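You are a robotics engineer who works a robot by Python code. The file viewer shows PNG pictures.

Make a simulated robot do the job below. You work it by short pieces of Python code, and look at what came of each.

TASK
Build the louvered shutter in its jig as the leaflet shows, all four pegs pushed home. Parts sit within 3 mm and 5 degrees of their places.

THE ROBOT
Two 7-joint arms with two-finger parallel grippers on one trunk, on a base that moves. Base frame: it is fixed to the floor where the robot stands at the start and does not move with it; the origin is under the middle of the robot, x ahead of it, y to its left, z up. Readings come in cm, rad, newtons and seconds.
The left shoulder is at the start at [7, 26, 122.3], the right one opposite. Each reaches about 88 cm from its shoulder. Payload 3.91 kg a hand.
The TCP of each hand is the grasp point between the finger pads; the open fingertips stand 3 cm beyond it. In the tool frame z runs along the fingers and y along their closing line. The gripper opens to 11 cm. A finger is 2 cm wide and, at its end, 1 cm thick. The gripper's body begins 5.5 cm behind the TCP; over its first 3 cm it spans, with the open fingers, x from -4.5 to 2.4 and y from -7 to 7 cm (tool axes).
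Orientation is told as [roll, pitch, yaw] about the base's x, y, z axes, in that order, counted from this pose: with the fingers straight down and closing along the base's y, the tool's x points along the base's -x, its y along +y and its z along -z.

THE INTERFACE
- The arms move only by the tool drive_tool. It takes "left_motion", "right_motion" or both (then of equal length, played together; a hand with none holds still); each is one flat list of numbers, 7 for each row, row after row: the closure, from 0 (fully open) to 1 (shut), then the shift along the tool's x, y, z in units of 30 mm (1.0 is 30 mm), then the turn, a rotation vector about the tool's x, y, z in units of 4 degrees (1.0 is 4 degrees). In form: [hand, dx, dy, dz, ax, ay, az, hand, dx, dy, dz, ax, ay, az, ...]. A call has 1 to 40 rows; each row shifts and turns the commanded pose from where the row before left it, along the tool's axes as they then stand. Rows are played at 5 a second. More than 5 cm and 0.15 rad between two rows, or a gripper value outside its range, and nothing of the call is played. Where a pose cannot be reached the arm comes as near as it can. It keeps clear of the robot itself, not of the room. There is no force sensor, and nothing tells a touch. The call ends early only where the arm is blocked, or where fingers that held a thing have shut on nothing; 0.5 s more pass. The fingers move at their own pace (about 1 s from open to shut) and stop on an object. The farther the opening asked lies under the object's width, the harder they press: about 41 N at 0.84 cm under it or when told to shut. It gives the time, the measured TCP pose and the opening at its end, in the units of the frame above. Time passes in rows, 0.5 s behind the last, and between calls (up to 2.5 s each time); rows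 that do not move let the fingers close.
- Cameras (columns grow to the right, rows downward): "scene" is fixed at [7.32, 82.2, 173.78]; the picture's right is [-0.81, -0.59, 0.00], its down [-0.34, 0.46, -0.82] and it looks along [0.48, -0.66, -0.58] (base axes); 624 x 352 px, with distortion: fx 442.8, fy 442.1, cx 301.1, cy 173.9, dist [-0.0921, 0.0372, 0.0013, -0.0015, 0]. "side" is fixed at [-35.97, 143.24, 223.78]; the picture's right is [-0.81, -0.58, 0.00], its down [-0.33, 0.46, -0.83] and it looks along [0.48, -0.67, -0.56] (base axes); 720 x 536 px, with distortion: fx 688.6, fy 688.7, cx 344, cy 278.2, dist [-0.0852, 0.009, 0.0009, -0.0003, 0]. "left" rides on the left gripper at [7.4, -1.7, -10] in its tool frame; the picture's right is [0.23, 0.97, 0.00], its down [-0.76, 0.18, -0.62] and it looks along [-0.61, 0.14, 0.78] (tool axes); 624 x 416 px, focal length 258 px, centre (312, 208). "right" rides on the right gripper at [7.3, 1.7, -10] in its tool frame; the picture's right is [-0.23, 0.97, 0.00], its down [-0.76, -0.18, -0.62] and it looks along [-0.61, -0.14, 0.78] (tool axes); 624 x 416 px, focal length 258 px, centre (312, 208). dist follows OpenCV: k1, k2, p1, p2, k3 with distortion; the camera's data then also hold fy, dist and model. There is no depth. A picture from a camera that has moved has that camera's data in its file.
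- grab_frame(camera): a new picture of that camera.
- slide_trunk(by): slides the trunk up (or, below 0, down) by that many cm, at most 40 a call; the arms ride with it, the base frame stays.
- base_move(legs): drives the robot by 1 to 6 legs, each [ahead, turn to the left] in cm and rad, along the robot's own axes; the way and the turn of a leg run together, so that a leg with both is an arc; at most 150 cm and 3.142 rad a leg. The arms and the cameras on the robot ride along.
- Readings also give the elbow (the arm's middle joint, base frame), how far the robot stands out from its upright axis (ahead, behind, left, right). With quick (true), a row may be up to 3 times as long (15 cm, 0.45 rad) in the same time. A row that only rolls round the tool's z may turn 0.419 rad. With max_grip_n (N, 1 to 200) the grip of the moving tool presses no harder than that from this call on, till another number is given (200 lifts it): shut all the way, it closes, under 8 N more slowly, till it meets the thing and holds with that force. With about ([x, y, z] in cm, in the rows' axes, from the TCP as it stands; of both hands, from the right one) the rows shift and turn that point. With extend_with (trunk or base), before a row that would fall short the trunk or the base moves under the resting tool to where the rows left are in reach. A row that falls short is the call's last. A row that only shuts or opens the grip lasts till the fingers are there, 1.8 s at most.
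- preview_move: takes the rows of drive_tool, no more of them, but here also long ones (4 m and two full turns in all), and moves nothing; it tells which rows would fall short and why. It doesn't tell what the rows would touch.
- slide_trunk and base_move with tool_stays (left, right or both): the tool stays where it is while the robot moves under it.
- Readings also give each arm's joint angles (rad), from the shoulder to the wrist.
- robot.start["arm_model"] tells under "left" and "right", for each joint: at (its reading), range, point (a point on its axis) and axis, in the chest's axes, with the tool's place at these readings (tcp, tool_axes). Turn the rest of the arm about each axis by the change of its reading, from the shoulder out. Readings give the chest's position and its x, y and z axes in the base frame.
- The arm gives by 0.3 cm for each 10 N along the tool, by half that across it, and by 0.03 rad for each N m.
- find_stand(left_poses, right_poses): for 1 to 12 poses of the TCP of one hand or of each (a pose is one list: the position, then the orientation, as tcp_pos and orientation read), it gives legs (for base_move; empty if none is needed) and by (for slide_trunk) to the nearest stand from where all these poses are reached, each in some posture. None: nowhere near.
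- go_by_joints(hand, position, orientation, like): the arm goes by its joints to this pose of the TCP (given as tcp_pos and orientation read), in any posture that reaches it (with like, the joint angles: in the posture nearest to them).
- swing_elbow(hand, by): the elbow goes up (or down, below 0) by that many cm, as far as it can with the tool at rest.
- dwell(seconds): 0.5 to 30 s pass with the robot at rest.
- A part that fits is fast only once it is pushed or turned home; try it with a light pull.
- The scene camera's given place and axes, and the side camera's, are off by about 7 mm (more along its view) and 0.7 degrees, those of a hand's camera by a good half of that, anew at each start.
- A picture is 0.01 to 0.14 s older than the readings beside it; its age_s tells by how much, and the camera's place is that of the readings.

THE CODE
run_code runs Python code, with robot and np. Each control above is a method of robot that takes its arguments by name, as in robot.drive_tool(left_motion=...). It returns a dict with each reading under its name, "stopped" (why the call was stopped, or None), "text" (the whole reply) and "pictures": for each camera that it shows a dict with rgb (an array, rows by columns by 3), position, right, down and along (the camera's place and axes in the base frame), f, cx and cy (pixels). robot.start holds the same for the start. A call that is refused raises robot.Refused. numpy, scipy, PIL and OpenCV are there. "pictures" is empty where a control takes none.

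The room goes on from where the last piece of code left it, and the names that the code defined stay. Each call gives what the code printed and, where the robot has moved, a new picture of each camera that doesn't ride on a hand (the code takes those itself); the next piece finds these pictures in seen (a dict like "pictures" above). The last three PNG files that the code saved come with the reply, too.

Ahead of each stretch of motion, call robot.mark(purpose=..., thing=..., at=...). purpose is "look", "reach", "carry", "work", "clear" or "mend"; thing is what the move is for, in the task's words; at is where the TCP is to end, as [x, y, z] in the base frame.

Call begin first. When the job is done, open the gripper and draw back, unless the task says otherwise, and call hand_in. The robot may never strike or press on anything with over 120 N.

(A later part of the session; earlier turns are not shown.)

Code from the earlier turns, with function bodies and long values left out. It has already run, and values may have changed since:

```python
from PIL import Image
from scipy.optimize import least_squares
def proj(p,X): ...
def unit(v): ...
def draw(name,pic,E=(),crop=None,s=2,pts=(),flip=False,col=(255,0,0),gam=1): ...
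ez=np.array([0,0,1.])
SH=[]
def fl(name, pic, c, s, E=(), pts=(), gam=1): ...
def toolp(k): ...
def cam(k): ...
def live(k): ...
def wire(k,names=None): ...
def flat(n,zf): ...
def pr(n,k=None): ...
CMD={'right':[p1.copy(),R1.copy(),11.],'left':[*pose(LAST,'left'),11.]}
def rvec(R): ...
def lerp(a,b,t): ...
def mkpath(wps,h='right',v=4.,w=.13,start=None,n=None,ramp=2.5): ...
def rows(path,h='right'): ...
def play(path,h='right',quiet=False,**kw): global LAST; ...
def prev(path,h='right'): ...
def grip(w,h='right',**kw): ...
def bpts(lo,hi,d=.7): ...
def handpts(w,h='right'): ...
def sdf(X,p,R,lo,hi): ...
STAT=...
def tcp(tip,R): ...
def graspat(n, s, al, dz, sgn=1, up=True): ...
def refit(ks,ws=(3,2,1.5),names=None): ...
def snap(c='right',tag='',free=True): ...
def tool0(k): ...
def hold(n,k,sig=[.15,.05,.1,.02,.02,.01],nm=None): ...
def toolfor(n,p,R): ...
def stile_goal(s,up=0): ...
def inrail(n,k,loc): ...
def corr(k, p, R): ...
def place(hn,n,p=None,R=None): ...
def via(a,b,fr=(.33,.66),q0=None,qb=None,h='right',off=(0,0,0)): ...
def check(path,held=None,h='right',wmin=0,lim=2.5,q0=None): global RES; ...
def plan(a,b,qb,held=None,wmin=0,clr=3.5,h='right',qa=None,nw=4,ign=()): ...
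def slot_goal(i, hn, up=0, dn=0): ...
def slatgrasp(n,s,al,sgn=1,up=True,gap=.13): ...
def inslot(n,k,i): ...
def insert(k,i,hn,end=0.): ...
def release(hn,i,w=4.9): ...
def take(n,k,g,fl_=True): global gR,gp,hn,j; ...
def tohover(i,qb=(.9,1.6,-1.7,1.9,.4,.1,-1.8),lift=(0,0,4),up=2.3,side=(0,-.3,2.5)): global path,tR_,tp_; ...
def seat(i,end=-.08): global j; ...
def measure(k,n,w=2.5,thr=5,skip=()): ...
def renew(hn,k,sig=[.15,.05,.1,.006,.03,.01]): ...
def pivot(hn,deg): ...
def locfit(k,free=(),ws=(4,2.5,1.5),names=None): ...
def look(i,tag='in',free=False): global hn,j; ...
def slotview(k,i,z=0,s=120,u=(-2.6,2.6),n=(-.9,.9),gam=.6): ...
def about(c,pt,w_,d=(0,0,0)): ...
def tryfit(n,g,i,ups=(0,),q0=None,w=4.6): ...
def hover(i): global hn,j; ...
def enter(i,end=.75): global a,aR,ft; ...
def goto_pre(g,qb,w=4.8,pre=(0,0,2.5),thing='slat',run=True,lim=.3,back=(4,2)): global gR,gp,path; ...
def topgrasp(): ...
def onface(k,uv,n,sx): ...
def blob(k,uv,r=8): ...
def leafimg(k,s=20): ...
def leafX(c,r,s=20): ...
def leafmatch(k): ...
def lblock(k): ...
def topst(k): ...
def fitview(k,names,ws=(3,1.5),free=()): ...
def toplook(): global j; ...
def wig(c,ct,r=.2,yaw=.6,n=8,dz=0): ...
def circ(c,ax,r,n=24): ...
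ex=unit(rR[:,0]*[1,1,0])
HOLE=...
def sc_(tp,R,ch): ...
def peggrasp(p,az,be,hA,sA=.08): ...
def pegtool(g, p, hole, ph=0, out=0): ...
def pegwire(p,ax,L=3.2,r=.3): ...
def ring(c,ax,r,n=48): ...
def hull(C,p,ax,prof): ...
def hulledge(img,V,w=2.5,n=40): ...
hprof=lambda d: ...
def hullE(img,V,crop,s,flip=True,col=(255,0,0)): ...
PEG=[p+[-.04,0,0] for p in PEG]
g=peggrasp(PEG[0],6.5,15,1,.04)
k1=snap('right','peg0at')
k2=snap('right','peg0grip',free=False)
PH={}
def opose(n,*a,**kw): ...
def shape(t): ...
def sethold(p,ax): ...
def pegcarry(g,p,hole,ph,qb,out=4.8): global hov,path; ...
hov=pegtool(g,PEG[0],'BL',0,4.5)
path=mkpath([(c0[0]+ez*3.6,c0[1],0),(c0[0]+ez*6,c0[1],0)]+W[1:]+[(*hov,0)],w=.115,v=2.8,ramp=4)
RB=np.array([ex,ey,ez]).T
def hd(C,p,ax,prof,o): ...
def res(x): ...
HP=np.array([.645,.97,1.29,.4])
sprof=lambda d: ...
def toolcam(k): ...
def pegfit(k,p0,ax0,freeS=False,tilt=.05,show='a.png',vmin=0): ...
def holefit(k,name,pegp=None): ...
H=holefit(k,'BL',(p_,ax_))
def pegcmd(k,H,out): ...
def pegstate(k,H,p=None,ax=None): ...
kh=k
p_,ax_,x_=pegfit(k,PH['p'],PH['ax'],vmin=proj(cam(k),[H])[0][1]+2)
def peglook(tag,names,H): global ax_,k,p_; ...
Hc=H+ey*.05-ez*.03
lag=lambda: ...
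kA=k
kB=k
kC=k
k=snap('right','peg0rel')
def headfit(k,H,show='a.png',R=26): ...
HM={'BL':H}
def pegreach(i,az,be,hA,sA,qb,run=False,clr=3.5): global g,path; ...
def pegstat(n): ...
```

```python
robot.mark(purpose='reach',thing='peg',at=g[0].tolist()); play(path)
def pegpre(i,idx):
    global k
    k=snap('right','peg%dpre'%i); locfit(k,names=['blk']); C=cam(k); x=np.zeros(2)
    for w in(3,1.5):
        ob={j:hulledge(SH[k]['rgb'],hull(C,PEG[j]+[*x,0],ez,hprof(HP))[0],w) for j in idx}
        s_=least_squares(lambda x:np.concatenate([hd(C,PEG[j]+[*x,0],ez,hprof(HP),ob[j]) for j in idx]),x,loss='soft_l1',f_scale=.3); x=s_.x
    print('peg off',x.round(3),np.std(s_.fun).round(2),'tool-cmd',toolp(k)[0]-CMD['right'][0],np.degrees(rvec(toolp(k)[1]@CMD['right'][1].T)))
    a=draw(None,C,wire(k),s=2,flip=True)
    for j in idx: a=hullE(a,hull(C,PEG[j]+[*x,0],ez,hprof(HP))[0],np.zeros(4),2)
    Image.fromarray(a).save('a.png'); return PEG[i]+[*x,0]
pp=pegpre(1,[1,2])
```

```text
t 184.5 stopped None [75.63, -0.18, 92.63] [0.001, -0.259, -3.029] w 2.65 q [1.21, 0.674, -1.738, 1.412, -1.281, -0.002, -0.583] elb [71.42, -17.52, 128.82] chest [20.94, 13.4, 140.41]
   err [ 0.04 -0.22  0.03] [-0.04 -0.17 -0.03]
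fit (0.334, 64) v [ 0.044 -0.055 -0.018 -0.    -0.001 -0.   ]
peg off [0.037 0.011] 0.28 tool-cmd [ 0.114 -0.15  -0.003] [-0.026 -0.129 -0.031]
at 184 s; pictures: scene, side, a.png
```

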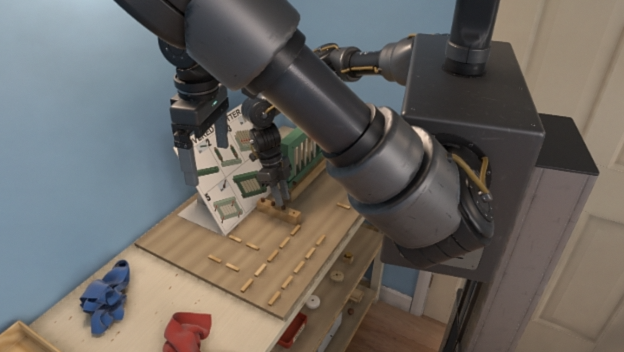

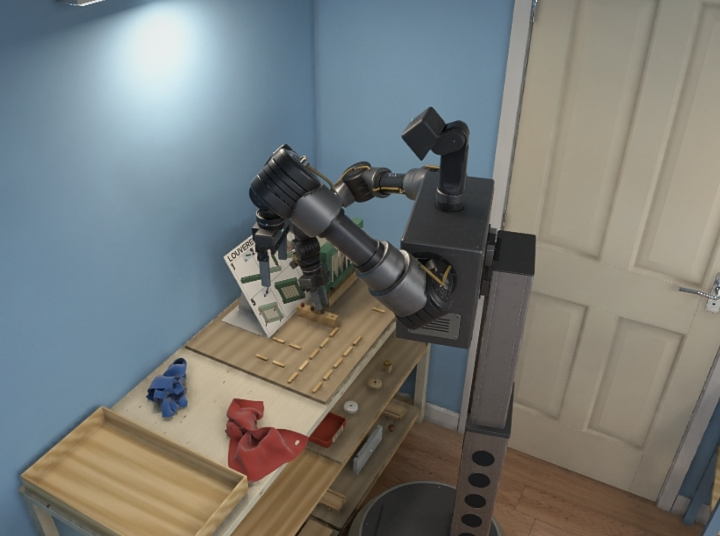

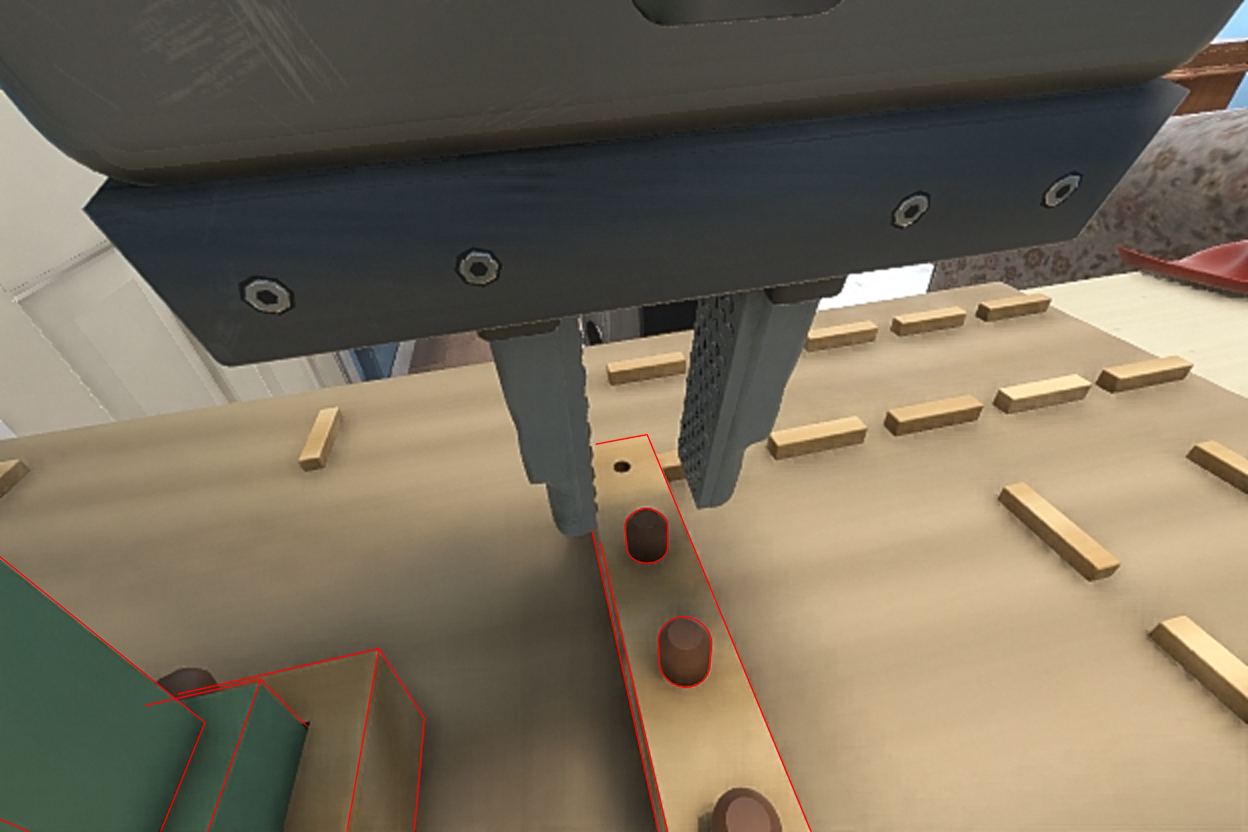

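```python
def pegtake(i,pp,az,be,hA,sA):
    global g,k1,k2
    g=peggrasp(pp,az,be,hA,sA); cp,cR=corr(k,*g)
    play(mkpath([(cp,cR,2.6)],v=1.2)); k1=snap('right','peg%dat'%i); grip(0); k2=snap('right','peg%dgrip'%i,free=False)
    Image.fromarray(np.hstack([fl(None,cam(kk),(250,180,390,300),5,gam=.7) for kk in (k1,k2)])).save('a.png')
    sethold(g[1].T@(pp-g[0]),g[1].T@ez); STAT.pop('peg%d'%i,None)
def pegcarry(pp,hole,ph,qb,out=4.5,clr=3.5):
    global path,hov
    c0=tuple(CMD['right']); far=pegtool(g,pp,hole,ph,6.5); hov=pegtool(g,pp,hole,ph,out)
    W=plan((c0[0]+ez*7.5,c0[1],0),(far[0]+ez*1.5*(hole[0]=='B'),far[1],0),qb,held='pegH',wmin=1.2,nw=4,clr=clr)
    for w_ in W: print(w_[0].round(1),w_[1][:,2].round(2))
    path=mkpath([(c0[0]+ez*3.6,c0[1],0),(c0[0]+ez*6,c0[1],0)]+W[1:]+[(*hov,0)],w=.125,v=3.2,ramp=4.5); d=check(path[4:],held='pegH',wmin=1.2,lim=3)
    return prev(path+[(*pegtool(g,pp,hole,ph,-.6),0)]) and d>.5
pegtake(1,pp,6.5,15,1,.14); pegcarry(pp,'BR',0,[.25,1.07,-1.82,1.12,1.28,-.37,-1.51])
```

```text
t 185.9 stopped None [75.49, 0.21, 90.48] [0.003, -0.259, -3.029] w 2.65 q [1.211, 0.641, -1.824, 1.367, -1.197, 0.024, -0.588] elb [72.1, -16.49, 128.37] chest [21.0, 13.5, 140.18]
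   err [-0.03  0.01  0.08] [-0.17 -0.31 -0.04]
t 186.6 stopped None [75.52, 0.02, 90.37] [0.003, -0.259, -3.029] w 1.13 q [1.21, 0.642, -1.824, 1.37, -1.197, 0.023, -0.588] elb [71.59, -16.58, 128.37] chest [21.01, 13.5, 140.18]
   err [ 0.   -0.18 -0.03] [-0.17 -0.31 -0.04]
[75.5  0.2 97.9] [-0.26 -0.03 -0.97]
[ 69.5  -4.4 102.7] [-0.07  0.14 -0.99]
[ 71.9 -13.1 101.8] [ 0.14  0.21 -0.97]
[ 72.2 -22.7  96.6] [ 0.4   0.27 -0.88]
[ 71.4 -29.5  95.4] [ 0.74  0.23 -0.63]
[ 72.2 -33.   91. ] [ 0.96  0.11 -0.26]
19 rows; ik err 0.000 margin 0.03 [ 0.13  1.07 -1.79  1.18  1.39 -0.37 -1.58] body-top_in 2.56@0 cam-top_in 2.76@0 held-rail 0.95@18 held-jig 0.73@18 held-stR_in 1.77@18
preview: every row is in reach
at 187 s; pictures: scene, side, a.png
```

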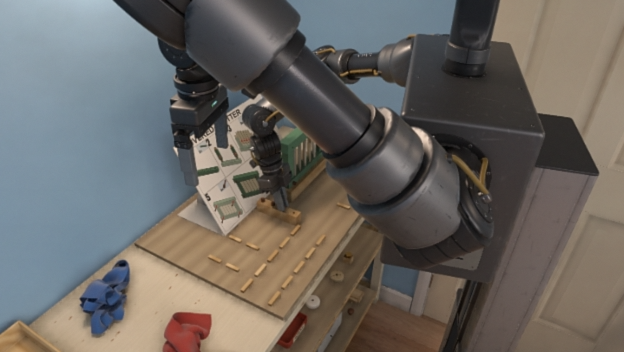

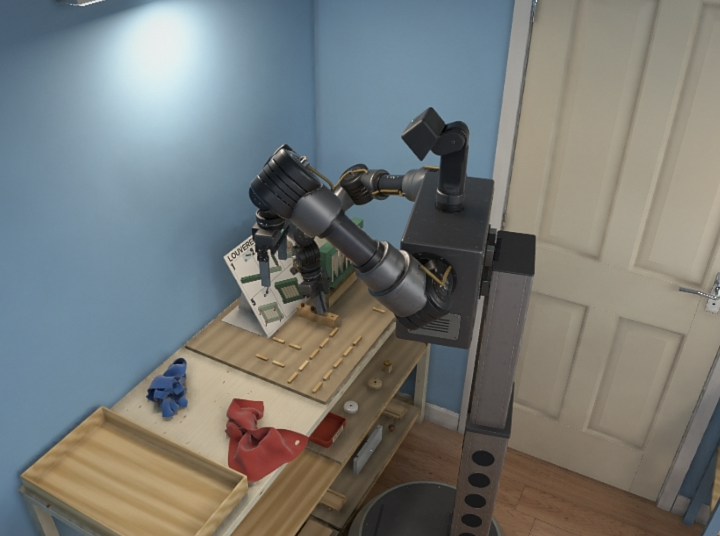

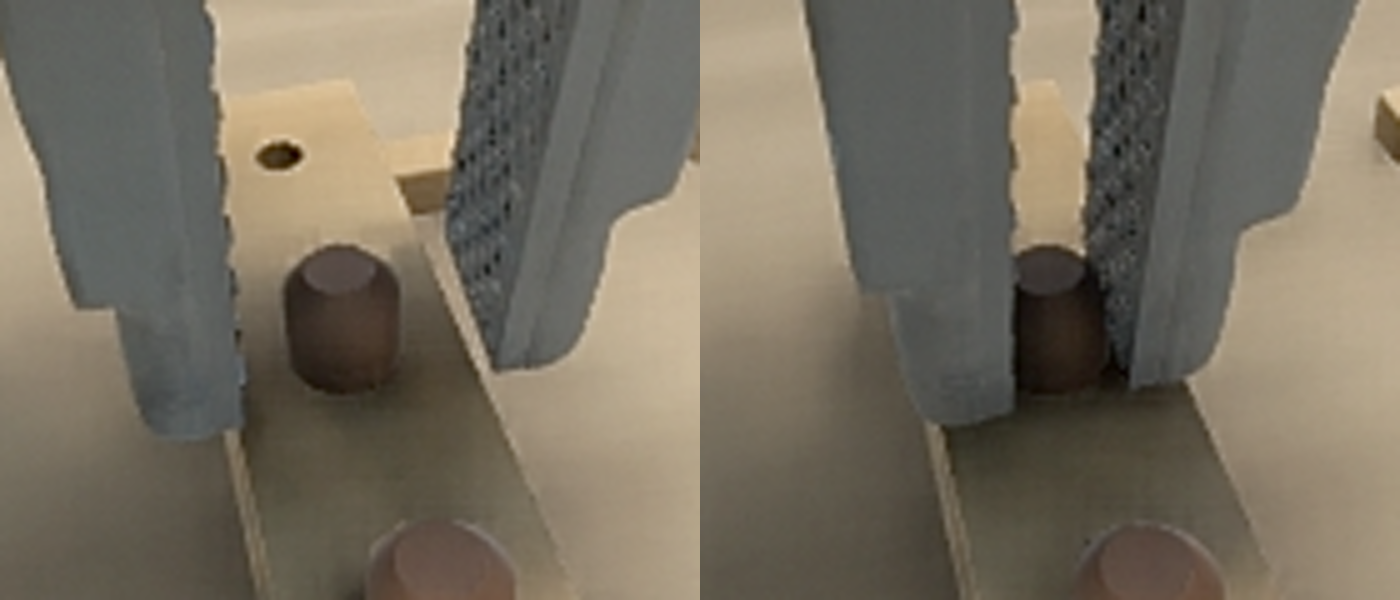

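```python
c0=tuple(CMD['right']); far=pegtool(g,pp,'BR',0,6.5)
W=plan((c0[0]+ez*7.5,c0[1],0),(far[0]+ez*1.5,far[1],0),[.25,1.07,-1.82,1.12,1.28,-.37,-1.51],held='pegH',wmin=1.2,nw=4,clr=3.5)
P=[(70.3,-3.5,99.8),(69.5,-12.5,99.5),(70,-21.5,97.5),(71,-29,94.5)]
W=[(np.array(p),w[1],0) for p,w in zip(P,W[1:5])]+[W[-1]]
path=mkpath([(c0[0]+ez*3.6,c0[1],0),(c0[0]+ez*6.5,c0[1],0)]+W+[(*hov,0)],w=.125,v=3.2,ramp=4.5); d=check(path[4:],held='pegH',wmin=1.2,lim=3)
def peghover(hole,names):
    global k,kh,H,p_,ax_
    k=kh=snap('right','peghov'+hole); fitview(k,names); p_,ax_,x_=pegfit(k,PH['p']-PH['ax']*.05,PH['ax']); sethold(p_,ax_); H=HM[hole]=holefit(k,hole,(p_,ax_)); pegstate(k,H)
    draw('b.png',cam(k),wire(k),s=2,gam=.75)
if d>.5 and min(v[0] for kk,v in RES.items() if kk[0]!='held')>2 and prev(path):
    robot.mark(purpose='carry',thing='peg',at=pegtool(g,pp,'BR',0,0)[0].tolist()); play(path); peghover('BR',['rail','jig','stR_in'])
```

```text
18 rows; ik err 0.000 margin 0.03 [ 0.13  1.07 -1.79  1.18  1.39 -0.37 -1.58] body-top_in 2.31@0 cam-top_in 1.57@1 cam-stL_in 2.84@1 held-jig 0.73@17 held-rail 0.95@17 held-stR_in 1.77@17
at 187 s; pictures: none, as the robot has not moved
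```

```python
P=[(69.5,-2,100.5),(68.8,-12,100),(69.7,-21.5,97.7),(71,-29,94.5)]
W=[(np.array(p),w[1],0) for p,w in zip(P,W[:4])]+[W[-1]]
path=mkpath([(c0[0]+ez*3.6,c0[1],0),(c0[0]+ez*7,c0[1],0)]+W+[(*hov,0)],w=.125,v=3.2,ramp=4.5); d=check(path[4:],held='pegH',wmin=1.2,lim=3)
if d>.5 and min(v[0] for kk,v in RES.items() if kk[0]!='held')>2 and prev(path):
    robot.mark(purpose='carry',thing='peg',at=pegtool(g,pp,'BR',0,0)[0].tolist()); play(path); peghover('BR',['rail','jig','stR_in'])
```

```text
18 rows; ik err 0.000 margin 0.03 [ 0.13  1.07 -1.79  1.18  1.39 -0.37 -1.58] cam-top_in 2.32@1 held-jig 0.73@17 held-rail 0.95@17 held-stR_in 1.77@17
preview: every row is in reach
t 191.5 stopped None [74.08, -33.05, 89.51] [-0.005, 1.313, -3.034] w 1.13 q [0.08, 1.077, -1.698, 1.189, 1.368, -0.33, -1.6] elb [49.65, -37.37, 119.89] chest [21.0, 13.28, 140.3]
   err [-0.07 -0.27 -0.02] [ 0.1  -0.22 -0.05]
fit (0.401, 323) 0 v [-0.054 -0.01   0.047  0.    -0.001  0.002]
peg [ 0.052 -0.037  3.458] [-0.239  0.003 -0.971] tilt [-1.15  0.15] [0.303 3.08  3.54  0.21 ] rms 0.48
hole [ 0.031 -0.019  0.303] 30 0.11
head base [-4.515 -0.122  0.09 ] dir deg [ 0.23 -0.97] at face [-0.104  0.013] tool-cmd [-0.075 -0.132  0.095] [ 0.03 -0.18  0.08]
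at 192 s; pictures: scene, side, a.png, b.png
```

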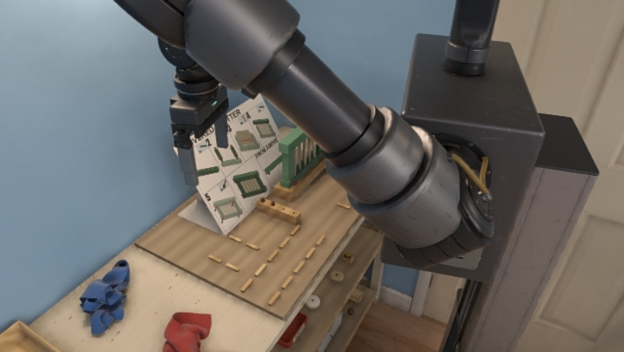

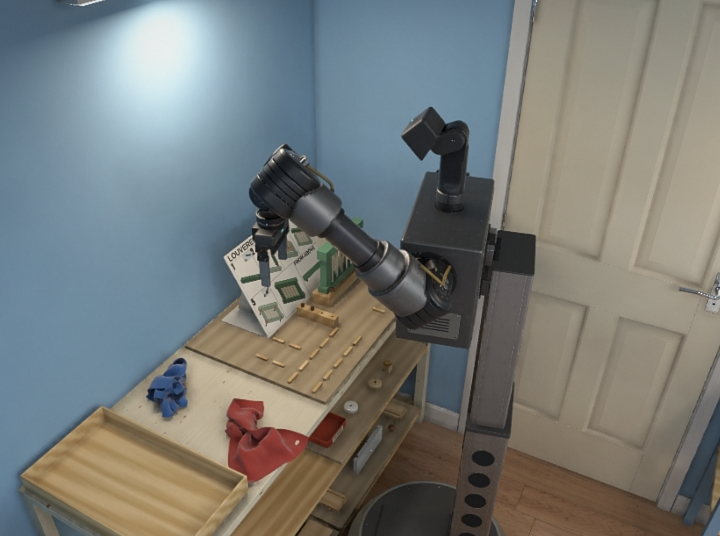

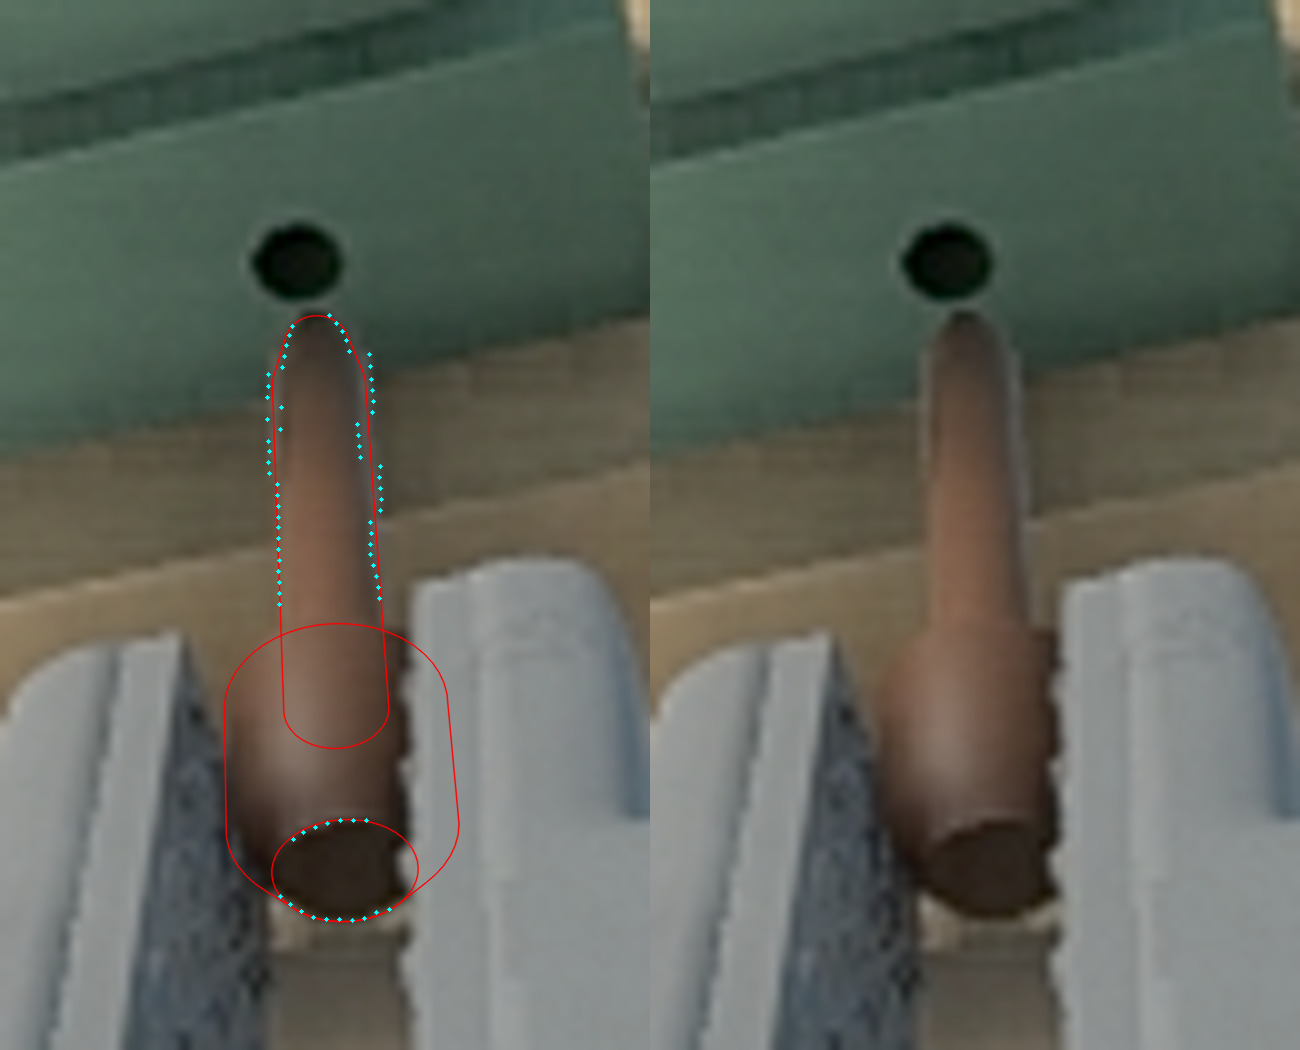

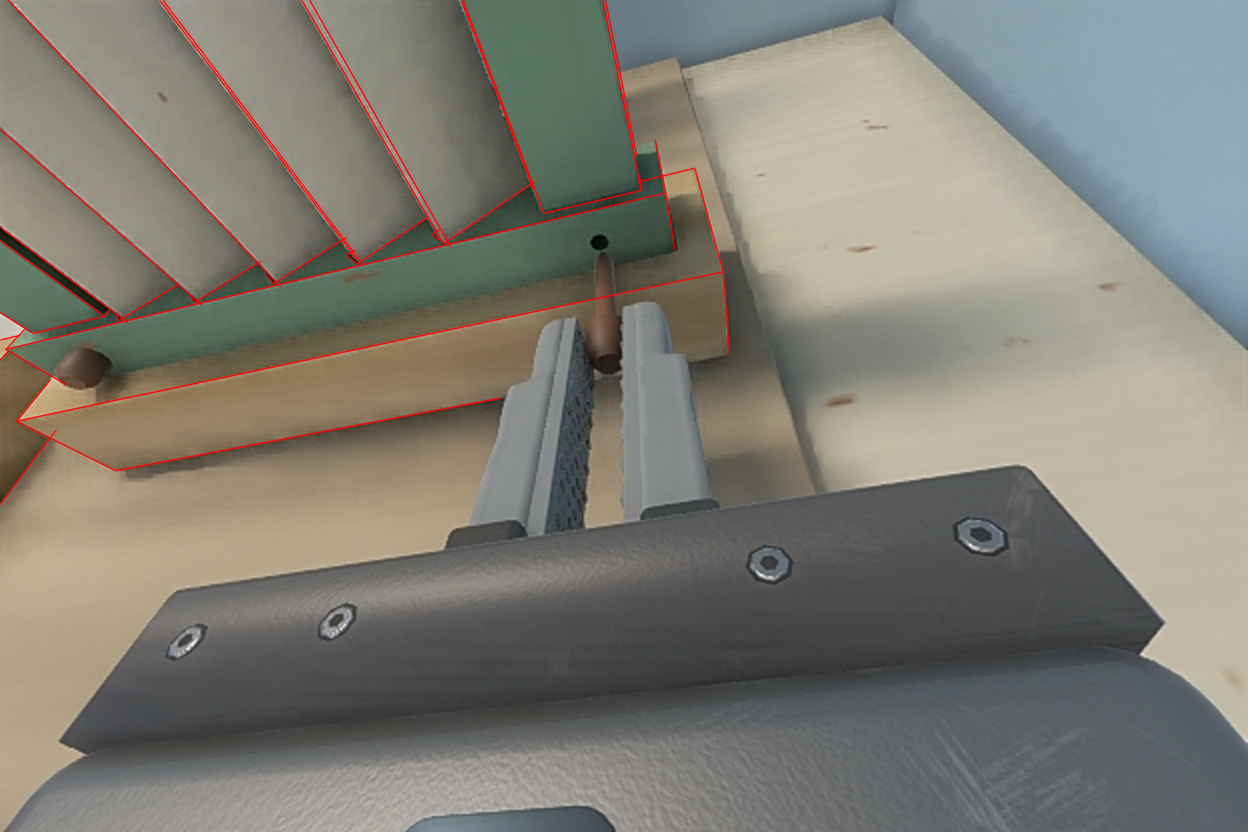

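```python
headfit(k,HM['BL'],'c.png')
sethold(PH['p']+[0,.015,0],unit([-.248,0.0,-.969]))
robot.mark(purpose='work',thing='peg',at=pegcmd(kh,H,0)[0].tolist())
play([pegcmd(kh,H,o) for o in(4.3,4.0,3.7,3.45,3.2,2.95,2.7)])
peglook('peg1in',['rail','jig','stR_in'],H)
```

```text
head out by [-0.008] rms 0.32
t 193.9 stopped None [75.92, -32.59, 89.39] [-0.005, 1.31, -3.038] w 1.13 q [0.037, 1.073, -1.536, 1.192, 1.265, -0.271, -1.623] elb [49.26, -37.68, 119.8] chest [21.01, 13.24, 140.31]
   err [-0.01 -0.16 -0.02] [ 0.03  0.42 -0.2 ]
fit (0.472, 296) 0 v [-0.021  0.021 -0.018 -0.001  0.     0.003]
peg [ 0.077 -0.016  3.453] [-0.259 -0.008 -0.966] tilt [ 0.66 -0.48] [0.303 3.08  3.54  0.21 ] rms 0.22
head base [-2.606  0.006 -0.02 ] dir deg [-0.56  0.09] at face [-0.02  -0.016] tool-cmd [ 0.026 -0.116  0.083] [ 0.01  0.39 -0.01]
at 194 s; pictures: scene, side, c.png, a.png
```

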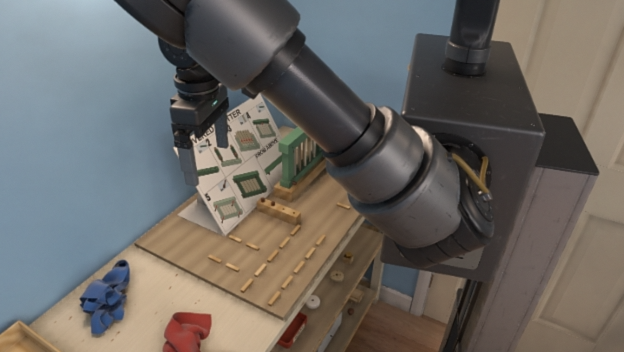

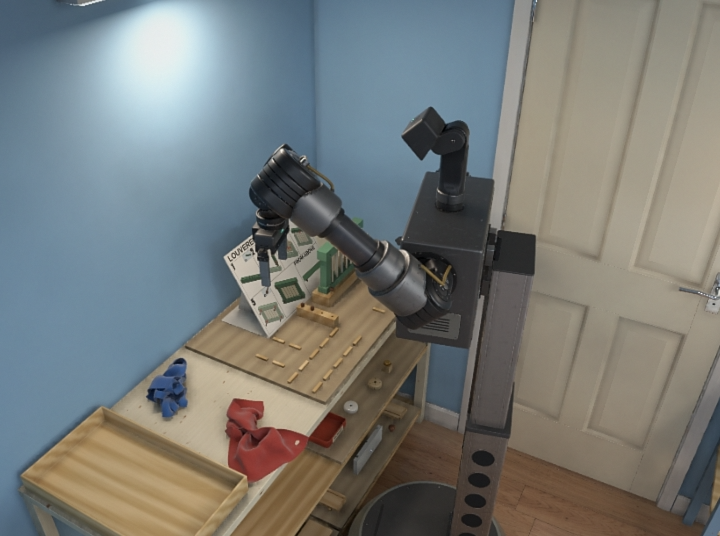

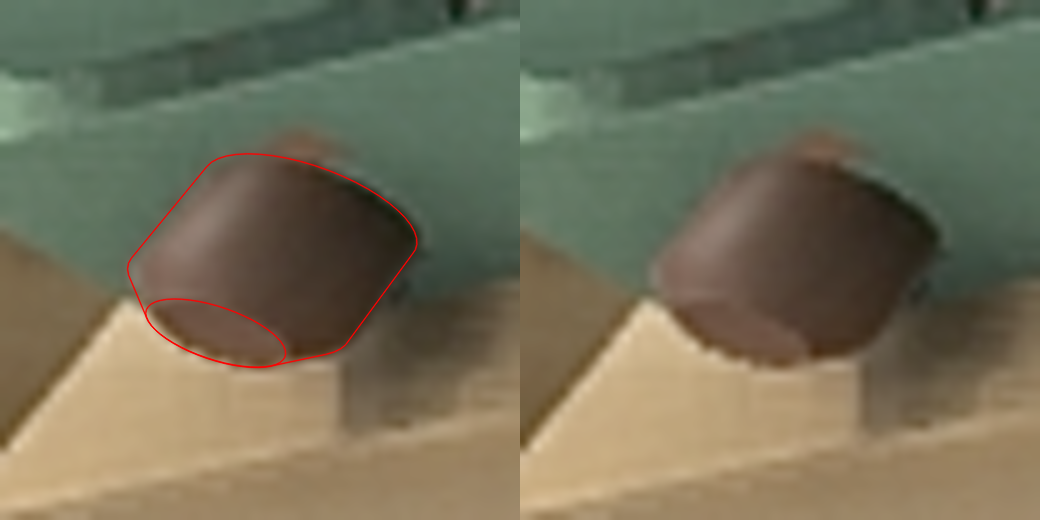

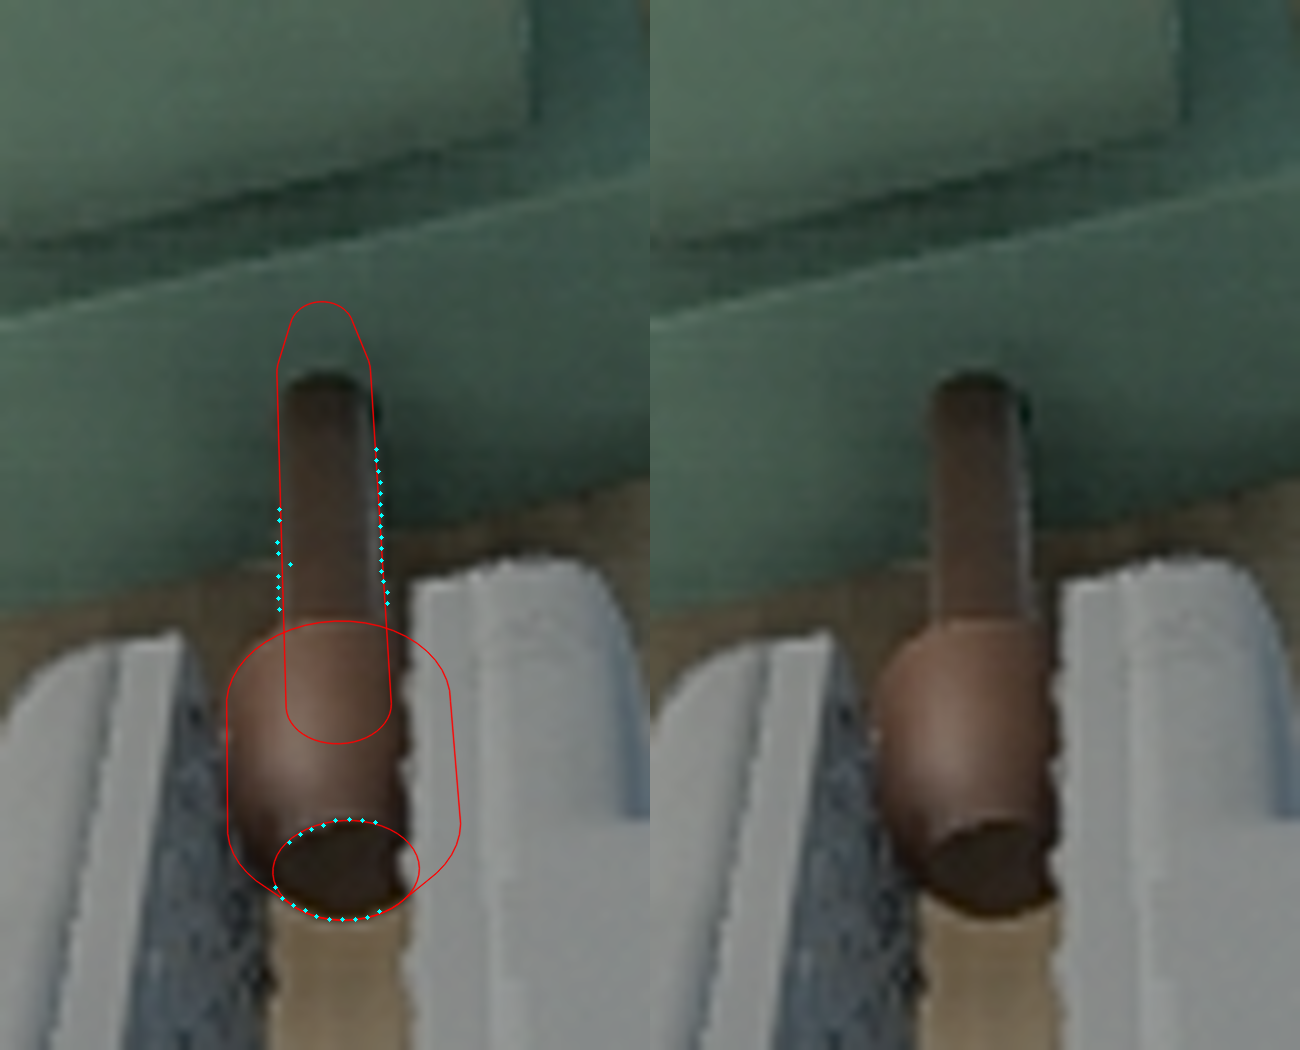

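```python
play([pegcmd(kh,H,o) for o in(2.4,2.05,1.7,1.35)])
if lag()<.35:
    play([pegcmd(kh,H,o) for o in(1.0,.65,.3,-.05,-.4,-.7,-.9)]); peglook('peg1press',['rail','jig','stR_in'],H); kB=k
    if lag()<1.15:
        play([pegcmd(kh,H,o) for o in(-.4,.05,.25)]); peglook('peg1pull',['rail','jig','stR_in'],H); kC=k
        Image.fromarray(np.hstack([draw(None,cam(kk),(),(270,125,335,200),9,gam=.7) for kk in (kB,kC)])).save('a.png')
```

```text
t 195.2 stopped None [77.27, -32.47, 89.42] [-0.005, 1.31, -3.036] w 1.13 q [0.061, 1.072, -1.525, 1.173, 1.227, -0.264, -1.607] elb [49.63, -37.44, 119.38] chest [21.02, 13.26, 140.31]
   err [ 0.   -0.19  0.01] [ 0.03  0.42 -0.08]
t 196.7 stopped None [78.64, -32.36, 89.47] [0.005, 1.314, -3.025] w 1.13 q [0.091, 1.063, -1.513, 1.141, 1.182, -0.25, -1.59] elb [50.19, -37.11, 119.13] chest [20.65, 13.29, 140.24]
   err [-0.86 -0.34  0.06] [-0.09  0.17 -0.01]
fit (0.452, 281) 0 v [ 0.03   0.028 -0.071  0.001  0.     0.003]
Traceback (most recent call last):
  File "code109", line 3, in <module>
    play([pegcmd(kh,H,o) for o in(1.0,.65,.3,-.05,-.4,-.7,-.9)]); peglook('peg1press',['rail','jig','stR_in'],H); kB=k
                                                                  ~~~~~~~^^^^^^^^^^^^^^^^^^^^^^^^^^^^^^^^^^^^^^^
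  File "code99", line 3, in peglook
    k=snap('right',tag,free=False); fitview(k,names); p_,ax_,x_=pegfit(k,PH['p'],PH['ax'],vmin=proj(cam(k),[H])[0][1]+2); pegstate(k,H,p_,ax_)
                                                                ~~~~~~^^^^^^^^^^^^^^^^^^^^^^^^^^^^^^^^^^^^^^^^^^^^^^^^^^
  File "code97", line 12, in pegfit
    p,ax=un(x); o1=hulledge(img,hull(C,p,ax,sprof(x[5:]))[0],w,90); o1=o1[(hd(C,p,ax,hprof(HP),o1)>2)&(o1[:,1]>vmin)]
                                                                           ~~^^^^^^^^^^^^^^^^^^^^^
  File "code96", line 7, in hd
    eq=hull(C,p,ax,prof)[1]; return (o[:,:2]@eq[:,:2].T+eq[:,2]).max(1)
                                     ~^^^^^^
IndexError: too many indices for array: array is 1-dimensional, but 2 were indexed
at 197 s; pictures: scene, side
```

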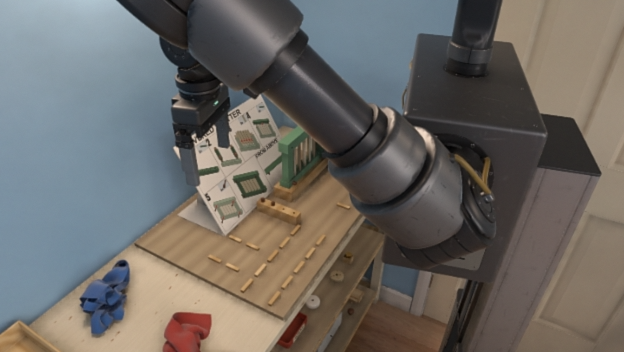

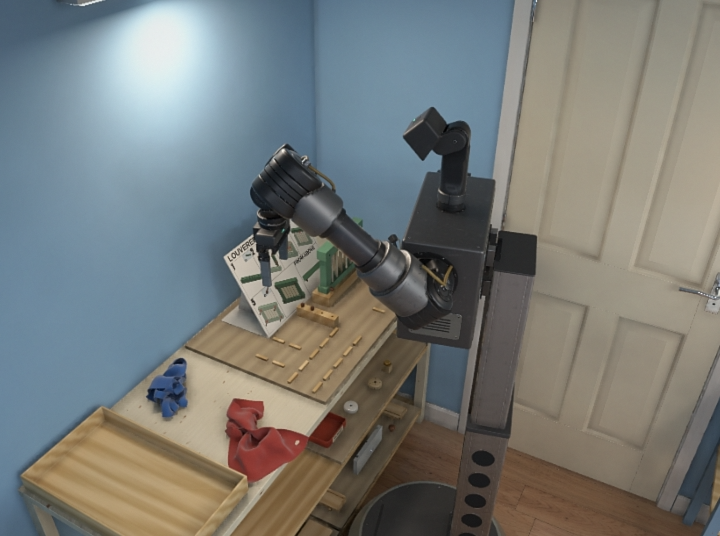

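```python
_he=hulledge
def hulledge(*a,**kw): return _he(*a,**kw).reshape(-1,3)
kB=k; pegstate(kB,H)
play([pegcmd(kh,H,o) for o in(-.4,.05,.25)]); kC=snap('right','peg1pull',free=False); fitview(kC,['rail','jig','stR_in']); pegstate(kC,H)
Image.fromarray(np.hstack([draw(None,cam(kk),(),(270,125,335,200),9,gam=.6) for kk in (kB,kC)])).save('a.png')
```

```text
head base [ 0.141 -0.001 -0.064] dir deg [ 0.09 -0.34] at face [-0.001 -0.063] tool-cmd [-0.828 -0.137  0.051] [-0.07  0.17  0.17]
t 198.0 stopped None [78.46, -32.27, 89.49] [0.0, 1.318, -3.027] w 1.13 q [0.077, 1.063, -1.51, 1.145, 1.201, -0.25, -1.595] elb [49.93, -37.11, 119.4] chest [21.06, 13.48, 140.46]
   err [ 0.1  -0.12  0.08] [ 0.01 -0.05  0.16]
fit (0.479, 289) 0 v [ 0.004  0.001 -0.03   0.     0.001  0.003]
head base [ 0.02   0.003 -0.028] dir deg [ 0.21 -0.16] at face [ 0.003 -0.028] tool-cmd [ 0.197 -0.141  0.076] [-0.02 -0.02  0.29]
at 198 s; pictures: scene, side, a.png
```

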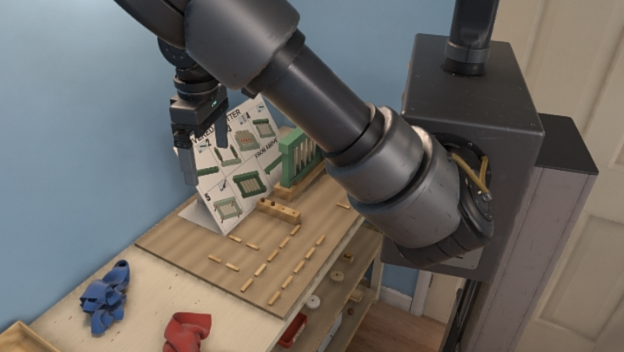

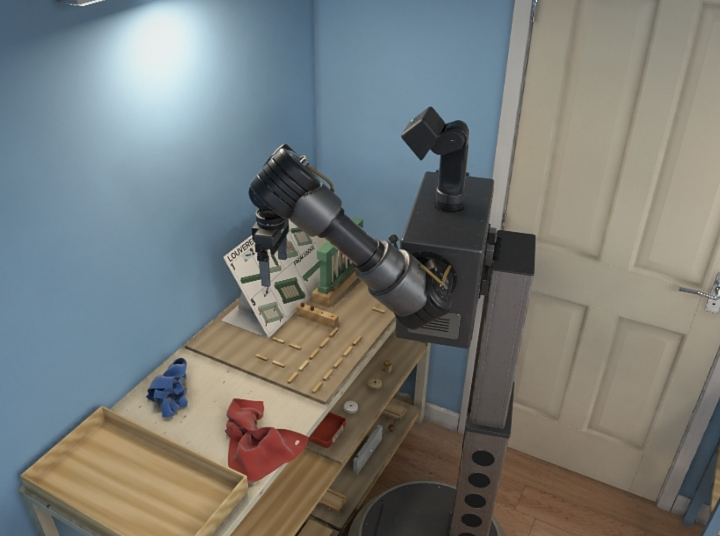

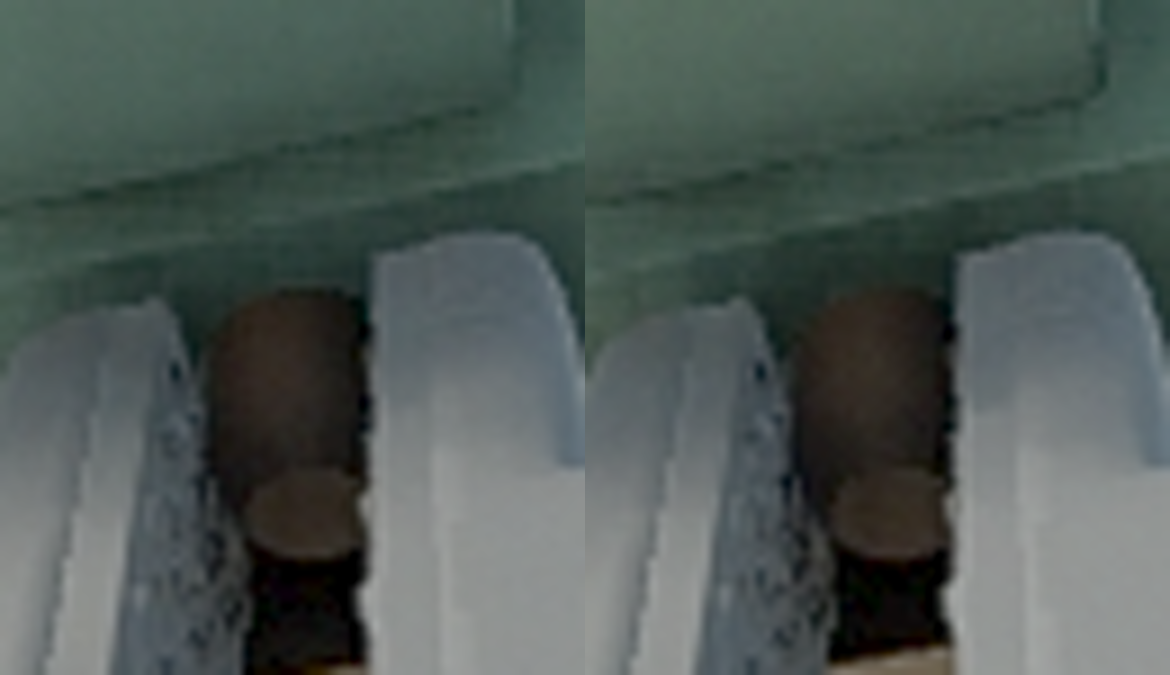

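```python
play([pegcmd(kh,H,o) for o in(.4,.5)]); kD=snap('right','peg1pull',free=False); fitview(kD,['rail','jig','stR_in']); pegstate(kD,H)
Image.fromarray(np.hstack([draw(None,cam(kk),(),(270,125,335,200),7,gam=.6) for kk in (kB,kC,kD)])).save('a.png')
```

```text
t 198.6 stopped None [78.17, -32.42, 89.38] [0.005, 1.317, -3.027] w 1.13 q [0.073, 1.063, -1.51, 1.152, 1.206, -0.253, -1.6] elb [49.57, -37.1, 119.38] chest [21.03, 13.45, 140.46]
   err [ 0.06 -0.24 -0.03] [-0.07  0.   -0.12]
fit (0.662, 294) 0 v [0.012 0.032 0.013 0.002 0.001 0.002]
head base [-0.337 -0.014 -0.05 ] dir deg [ 0.02 -0.18] at face [-0.013 -0.051] tool-cmd [ 0.091 -0.147  0.055] [ 0.04 -0.    0.1 ]
at 199 s; pictures: scene, side, a.png
```

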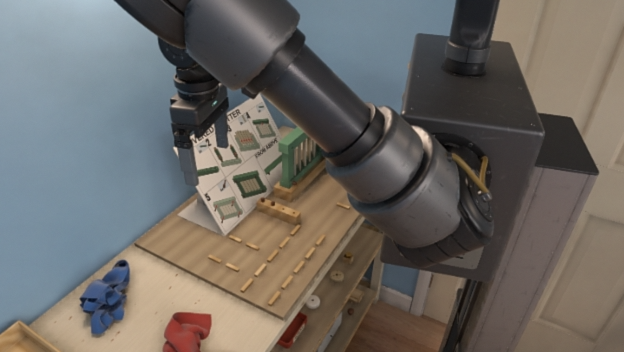

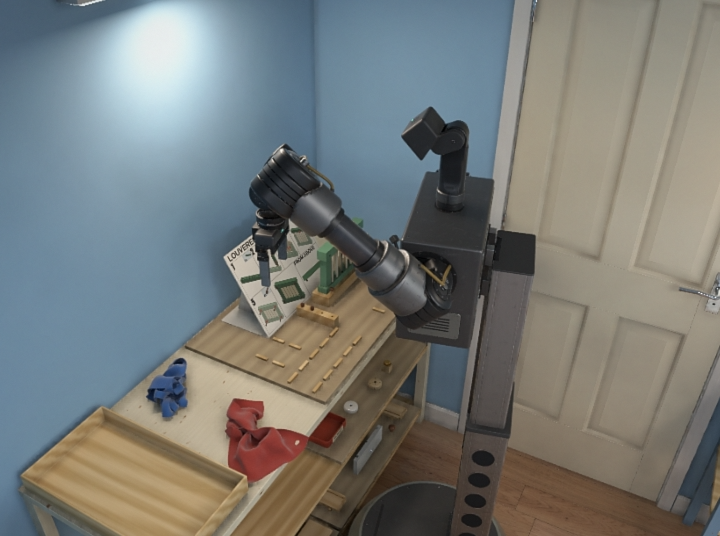

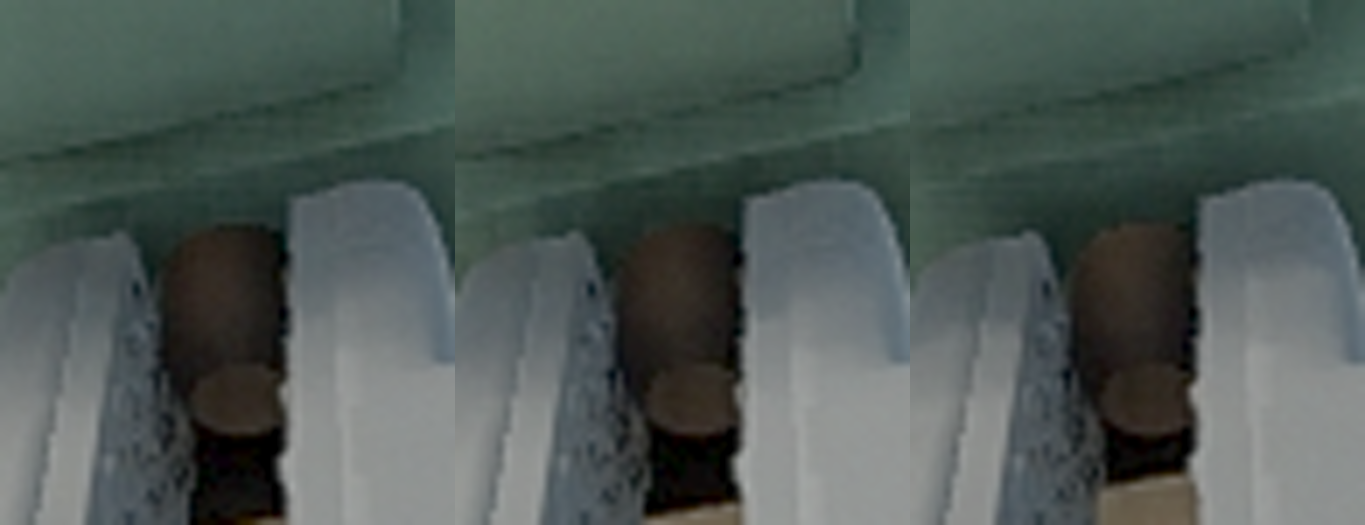

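```python
play([pegcmd(kh,H,o) for o in(.15,-.2,-.5,-.5,-.1)])
robot.mark(purpose='clear',thing='peg',at=(CMD['right'][0]-ex*4+ez).tolist()); grip(2.6)
k=snap('right','peg1rel'); fitview(k,['rail','jig','stR_in']); headfit(k,H); pegstate(k,H); pegstat('BR')
for az in(-140,-150): pegreach(2,az,25,.5,.06,[1.07,.95,-1.85,1.79,-.46,-.55,1.76])
```

```text
t 200.1 stopped None [78.74, -32.3, 89.51] [0.005, 1.317, -3.025] w 1.13 q [0.08, 1.063, -1.504, 1.143, 1.19, -0.248, -1.595] elb [49.85, -36.97, 119.41] chest [21.01, 13.38, 140.35]
   err [ 0.03 -0.19  0.1 ] [-0.07  0.   -0.01]
t 200.9 stopped None [78.65, -32.18, 89.61] [0.005, 1.317, -3.027] w 2.64 q [0.08, 1.065, -1.504, 1.15, 1.192, -0.25, -1.599] elb [50.0, -37.32, 119.5] chest [21.0, 13.4, 140.35]
   err [-0.06 -0.07  0.2 ] [-0.07  0.   -0.12]
fit (0.5, 285) 0 v [-0.06  -0.01   0.08   0.002  0.001  0.003]
head out by [0.079] rms 0.51
head base [0.116 0.072 0.069] dir deg [ 0.03 -0.17] at face [0.072 0.07 ] tool-cmd [-0.056 -0.063  0.174] [ 0.07 -0.01  0.11]
[ 73.7 -32.7  90.9] [ 0.96  0.11 -0.25]
[ 72.8 -24.4  92.2] [ 0.79  0.27 -0.55]
[ 71.9 -14.7  92.2] [ 0.62  0.36 -0.7 ]
[72.9 -7.7 93.5] [ 0.52  0.37 -0.77]
[73.4 -3.1 95.2] [ 0.42  0.39 -0.82]
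[77.9 -0.2 97.3] [ 0.32  0.27 -0.91]
25 rows; ik err 0.000 margin 0.18 [ 0.71  0.97 -1.22  1.83 -0.77 -0.63  1.64] body-top_in 1.86@22 body-stL_in 2.71@23 fing-peg2 1.06@24 fing-peg3 2.01@24 fing-blk 2.26@24
preview: every row is in reach
[ 73.7 -32.7  90.9] [ 0.96  0.11 -0.25]
[ 73.3 -22.3  91.2] [ 0.86  0.19 -0.47]
[ 72.4 -11.7  92.2] [ 0.69  0.32 -0.65]
[73.3 -5.2 94.4] [ 0.57  0.35 -0.74]
[75.2 -1.2 96.3] [ 0.48  0.34 -0.8 ]
[77.8 -0.  97.3] [ 0.37  0.21 -0.91]
26 rows; ik err 0.000 margin 0.16 [ 0.69  0.94 -1.2   1.85 -0.82 -0.74  1.84] body-top_in 2.67@24 fing-peg2 1.03@25 fing-peg3 2.22@25 fing-blk 2.26@25
preview: every row is in reach
at 201 s; pictures: scene, side, a.png
```

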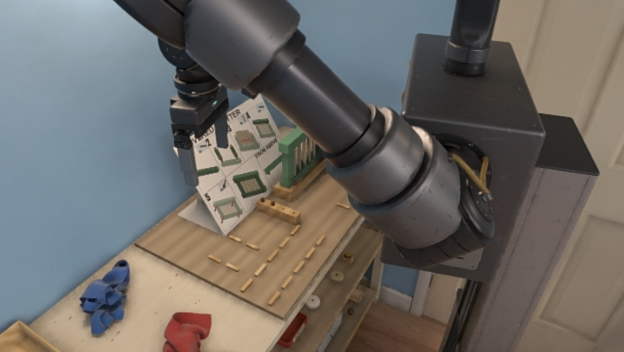

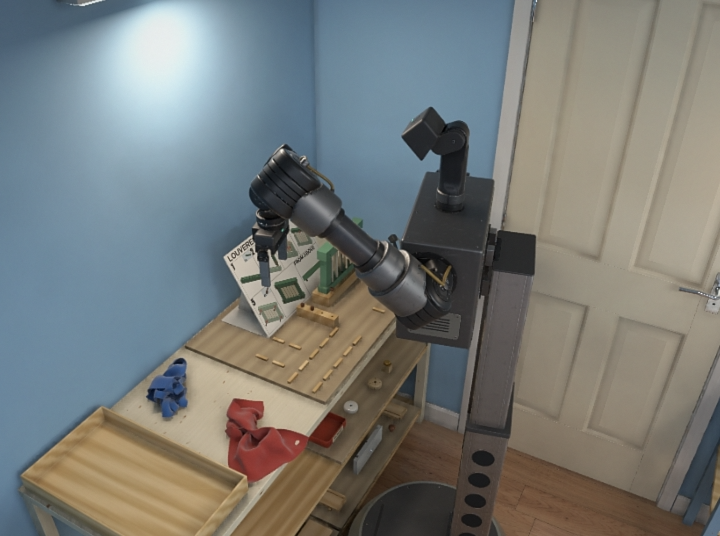

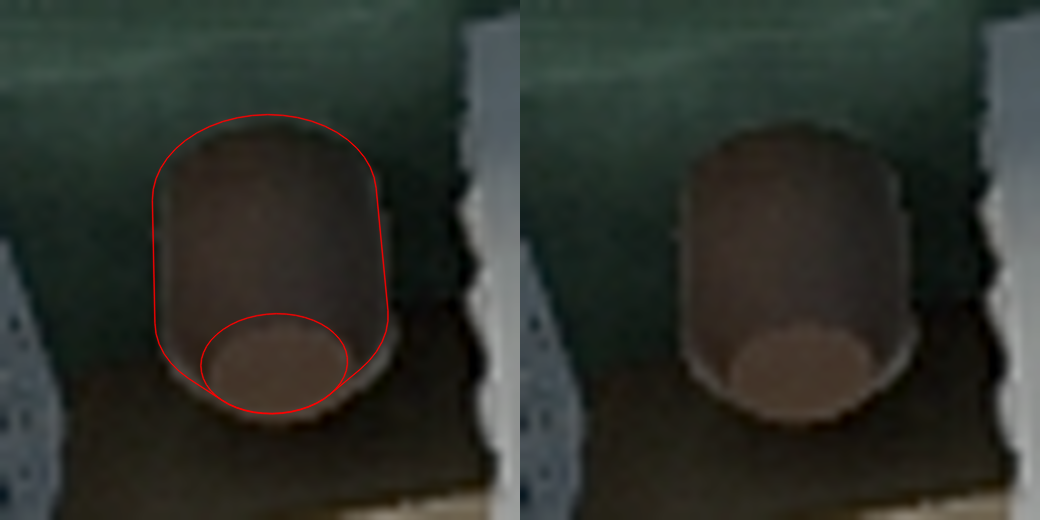

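```python
robot.mark(purpose='reach',thing='peg',at=g[0].tolist()); play(path); pp=pegpre(2,[2])
```

```text
t 206.9 stopped None [77.91, -0.22, 92.52] [0.0, -0.44, 0.522] w 2.64 q [0.648, 0.937, -1.134, 1.847, -0.833, -0.754, 1.817] elb [62.29, -29.61, 121.41] chest [21.04, 13.33, 140.35]
   err [ 0.09 -0.17  0.02] [ 0.1  -0.18 -0.09]
fit (0.443, 62) v [-0.044  0.041  0.035  0.     0.001  0.   ]
peg off [0.067 0.006] 0.11 tool-cmd [ 0.013 -0.018  0.051] [ 0.069 -0.068 -0.002]
at 207 s; pictures: scene, side, a.png
```

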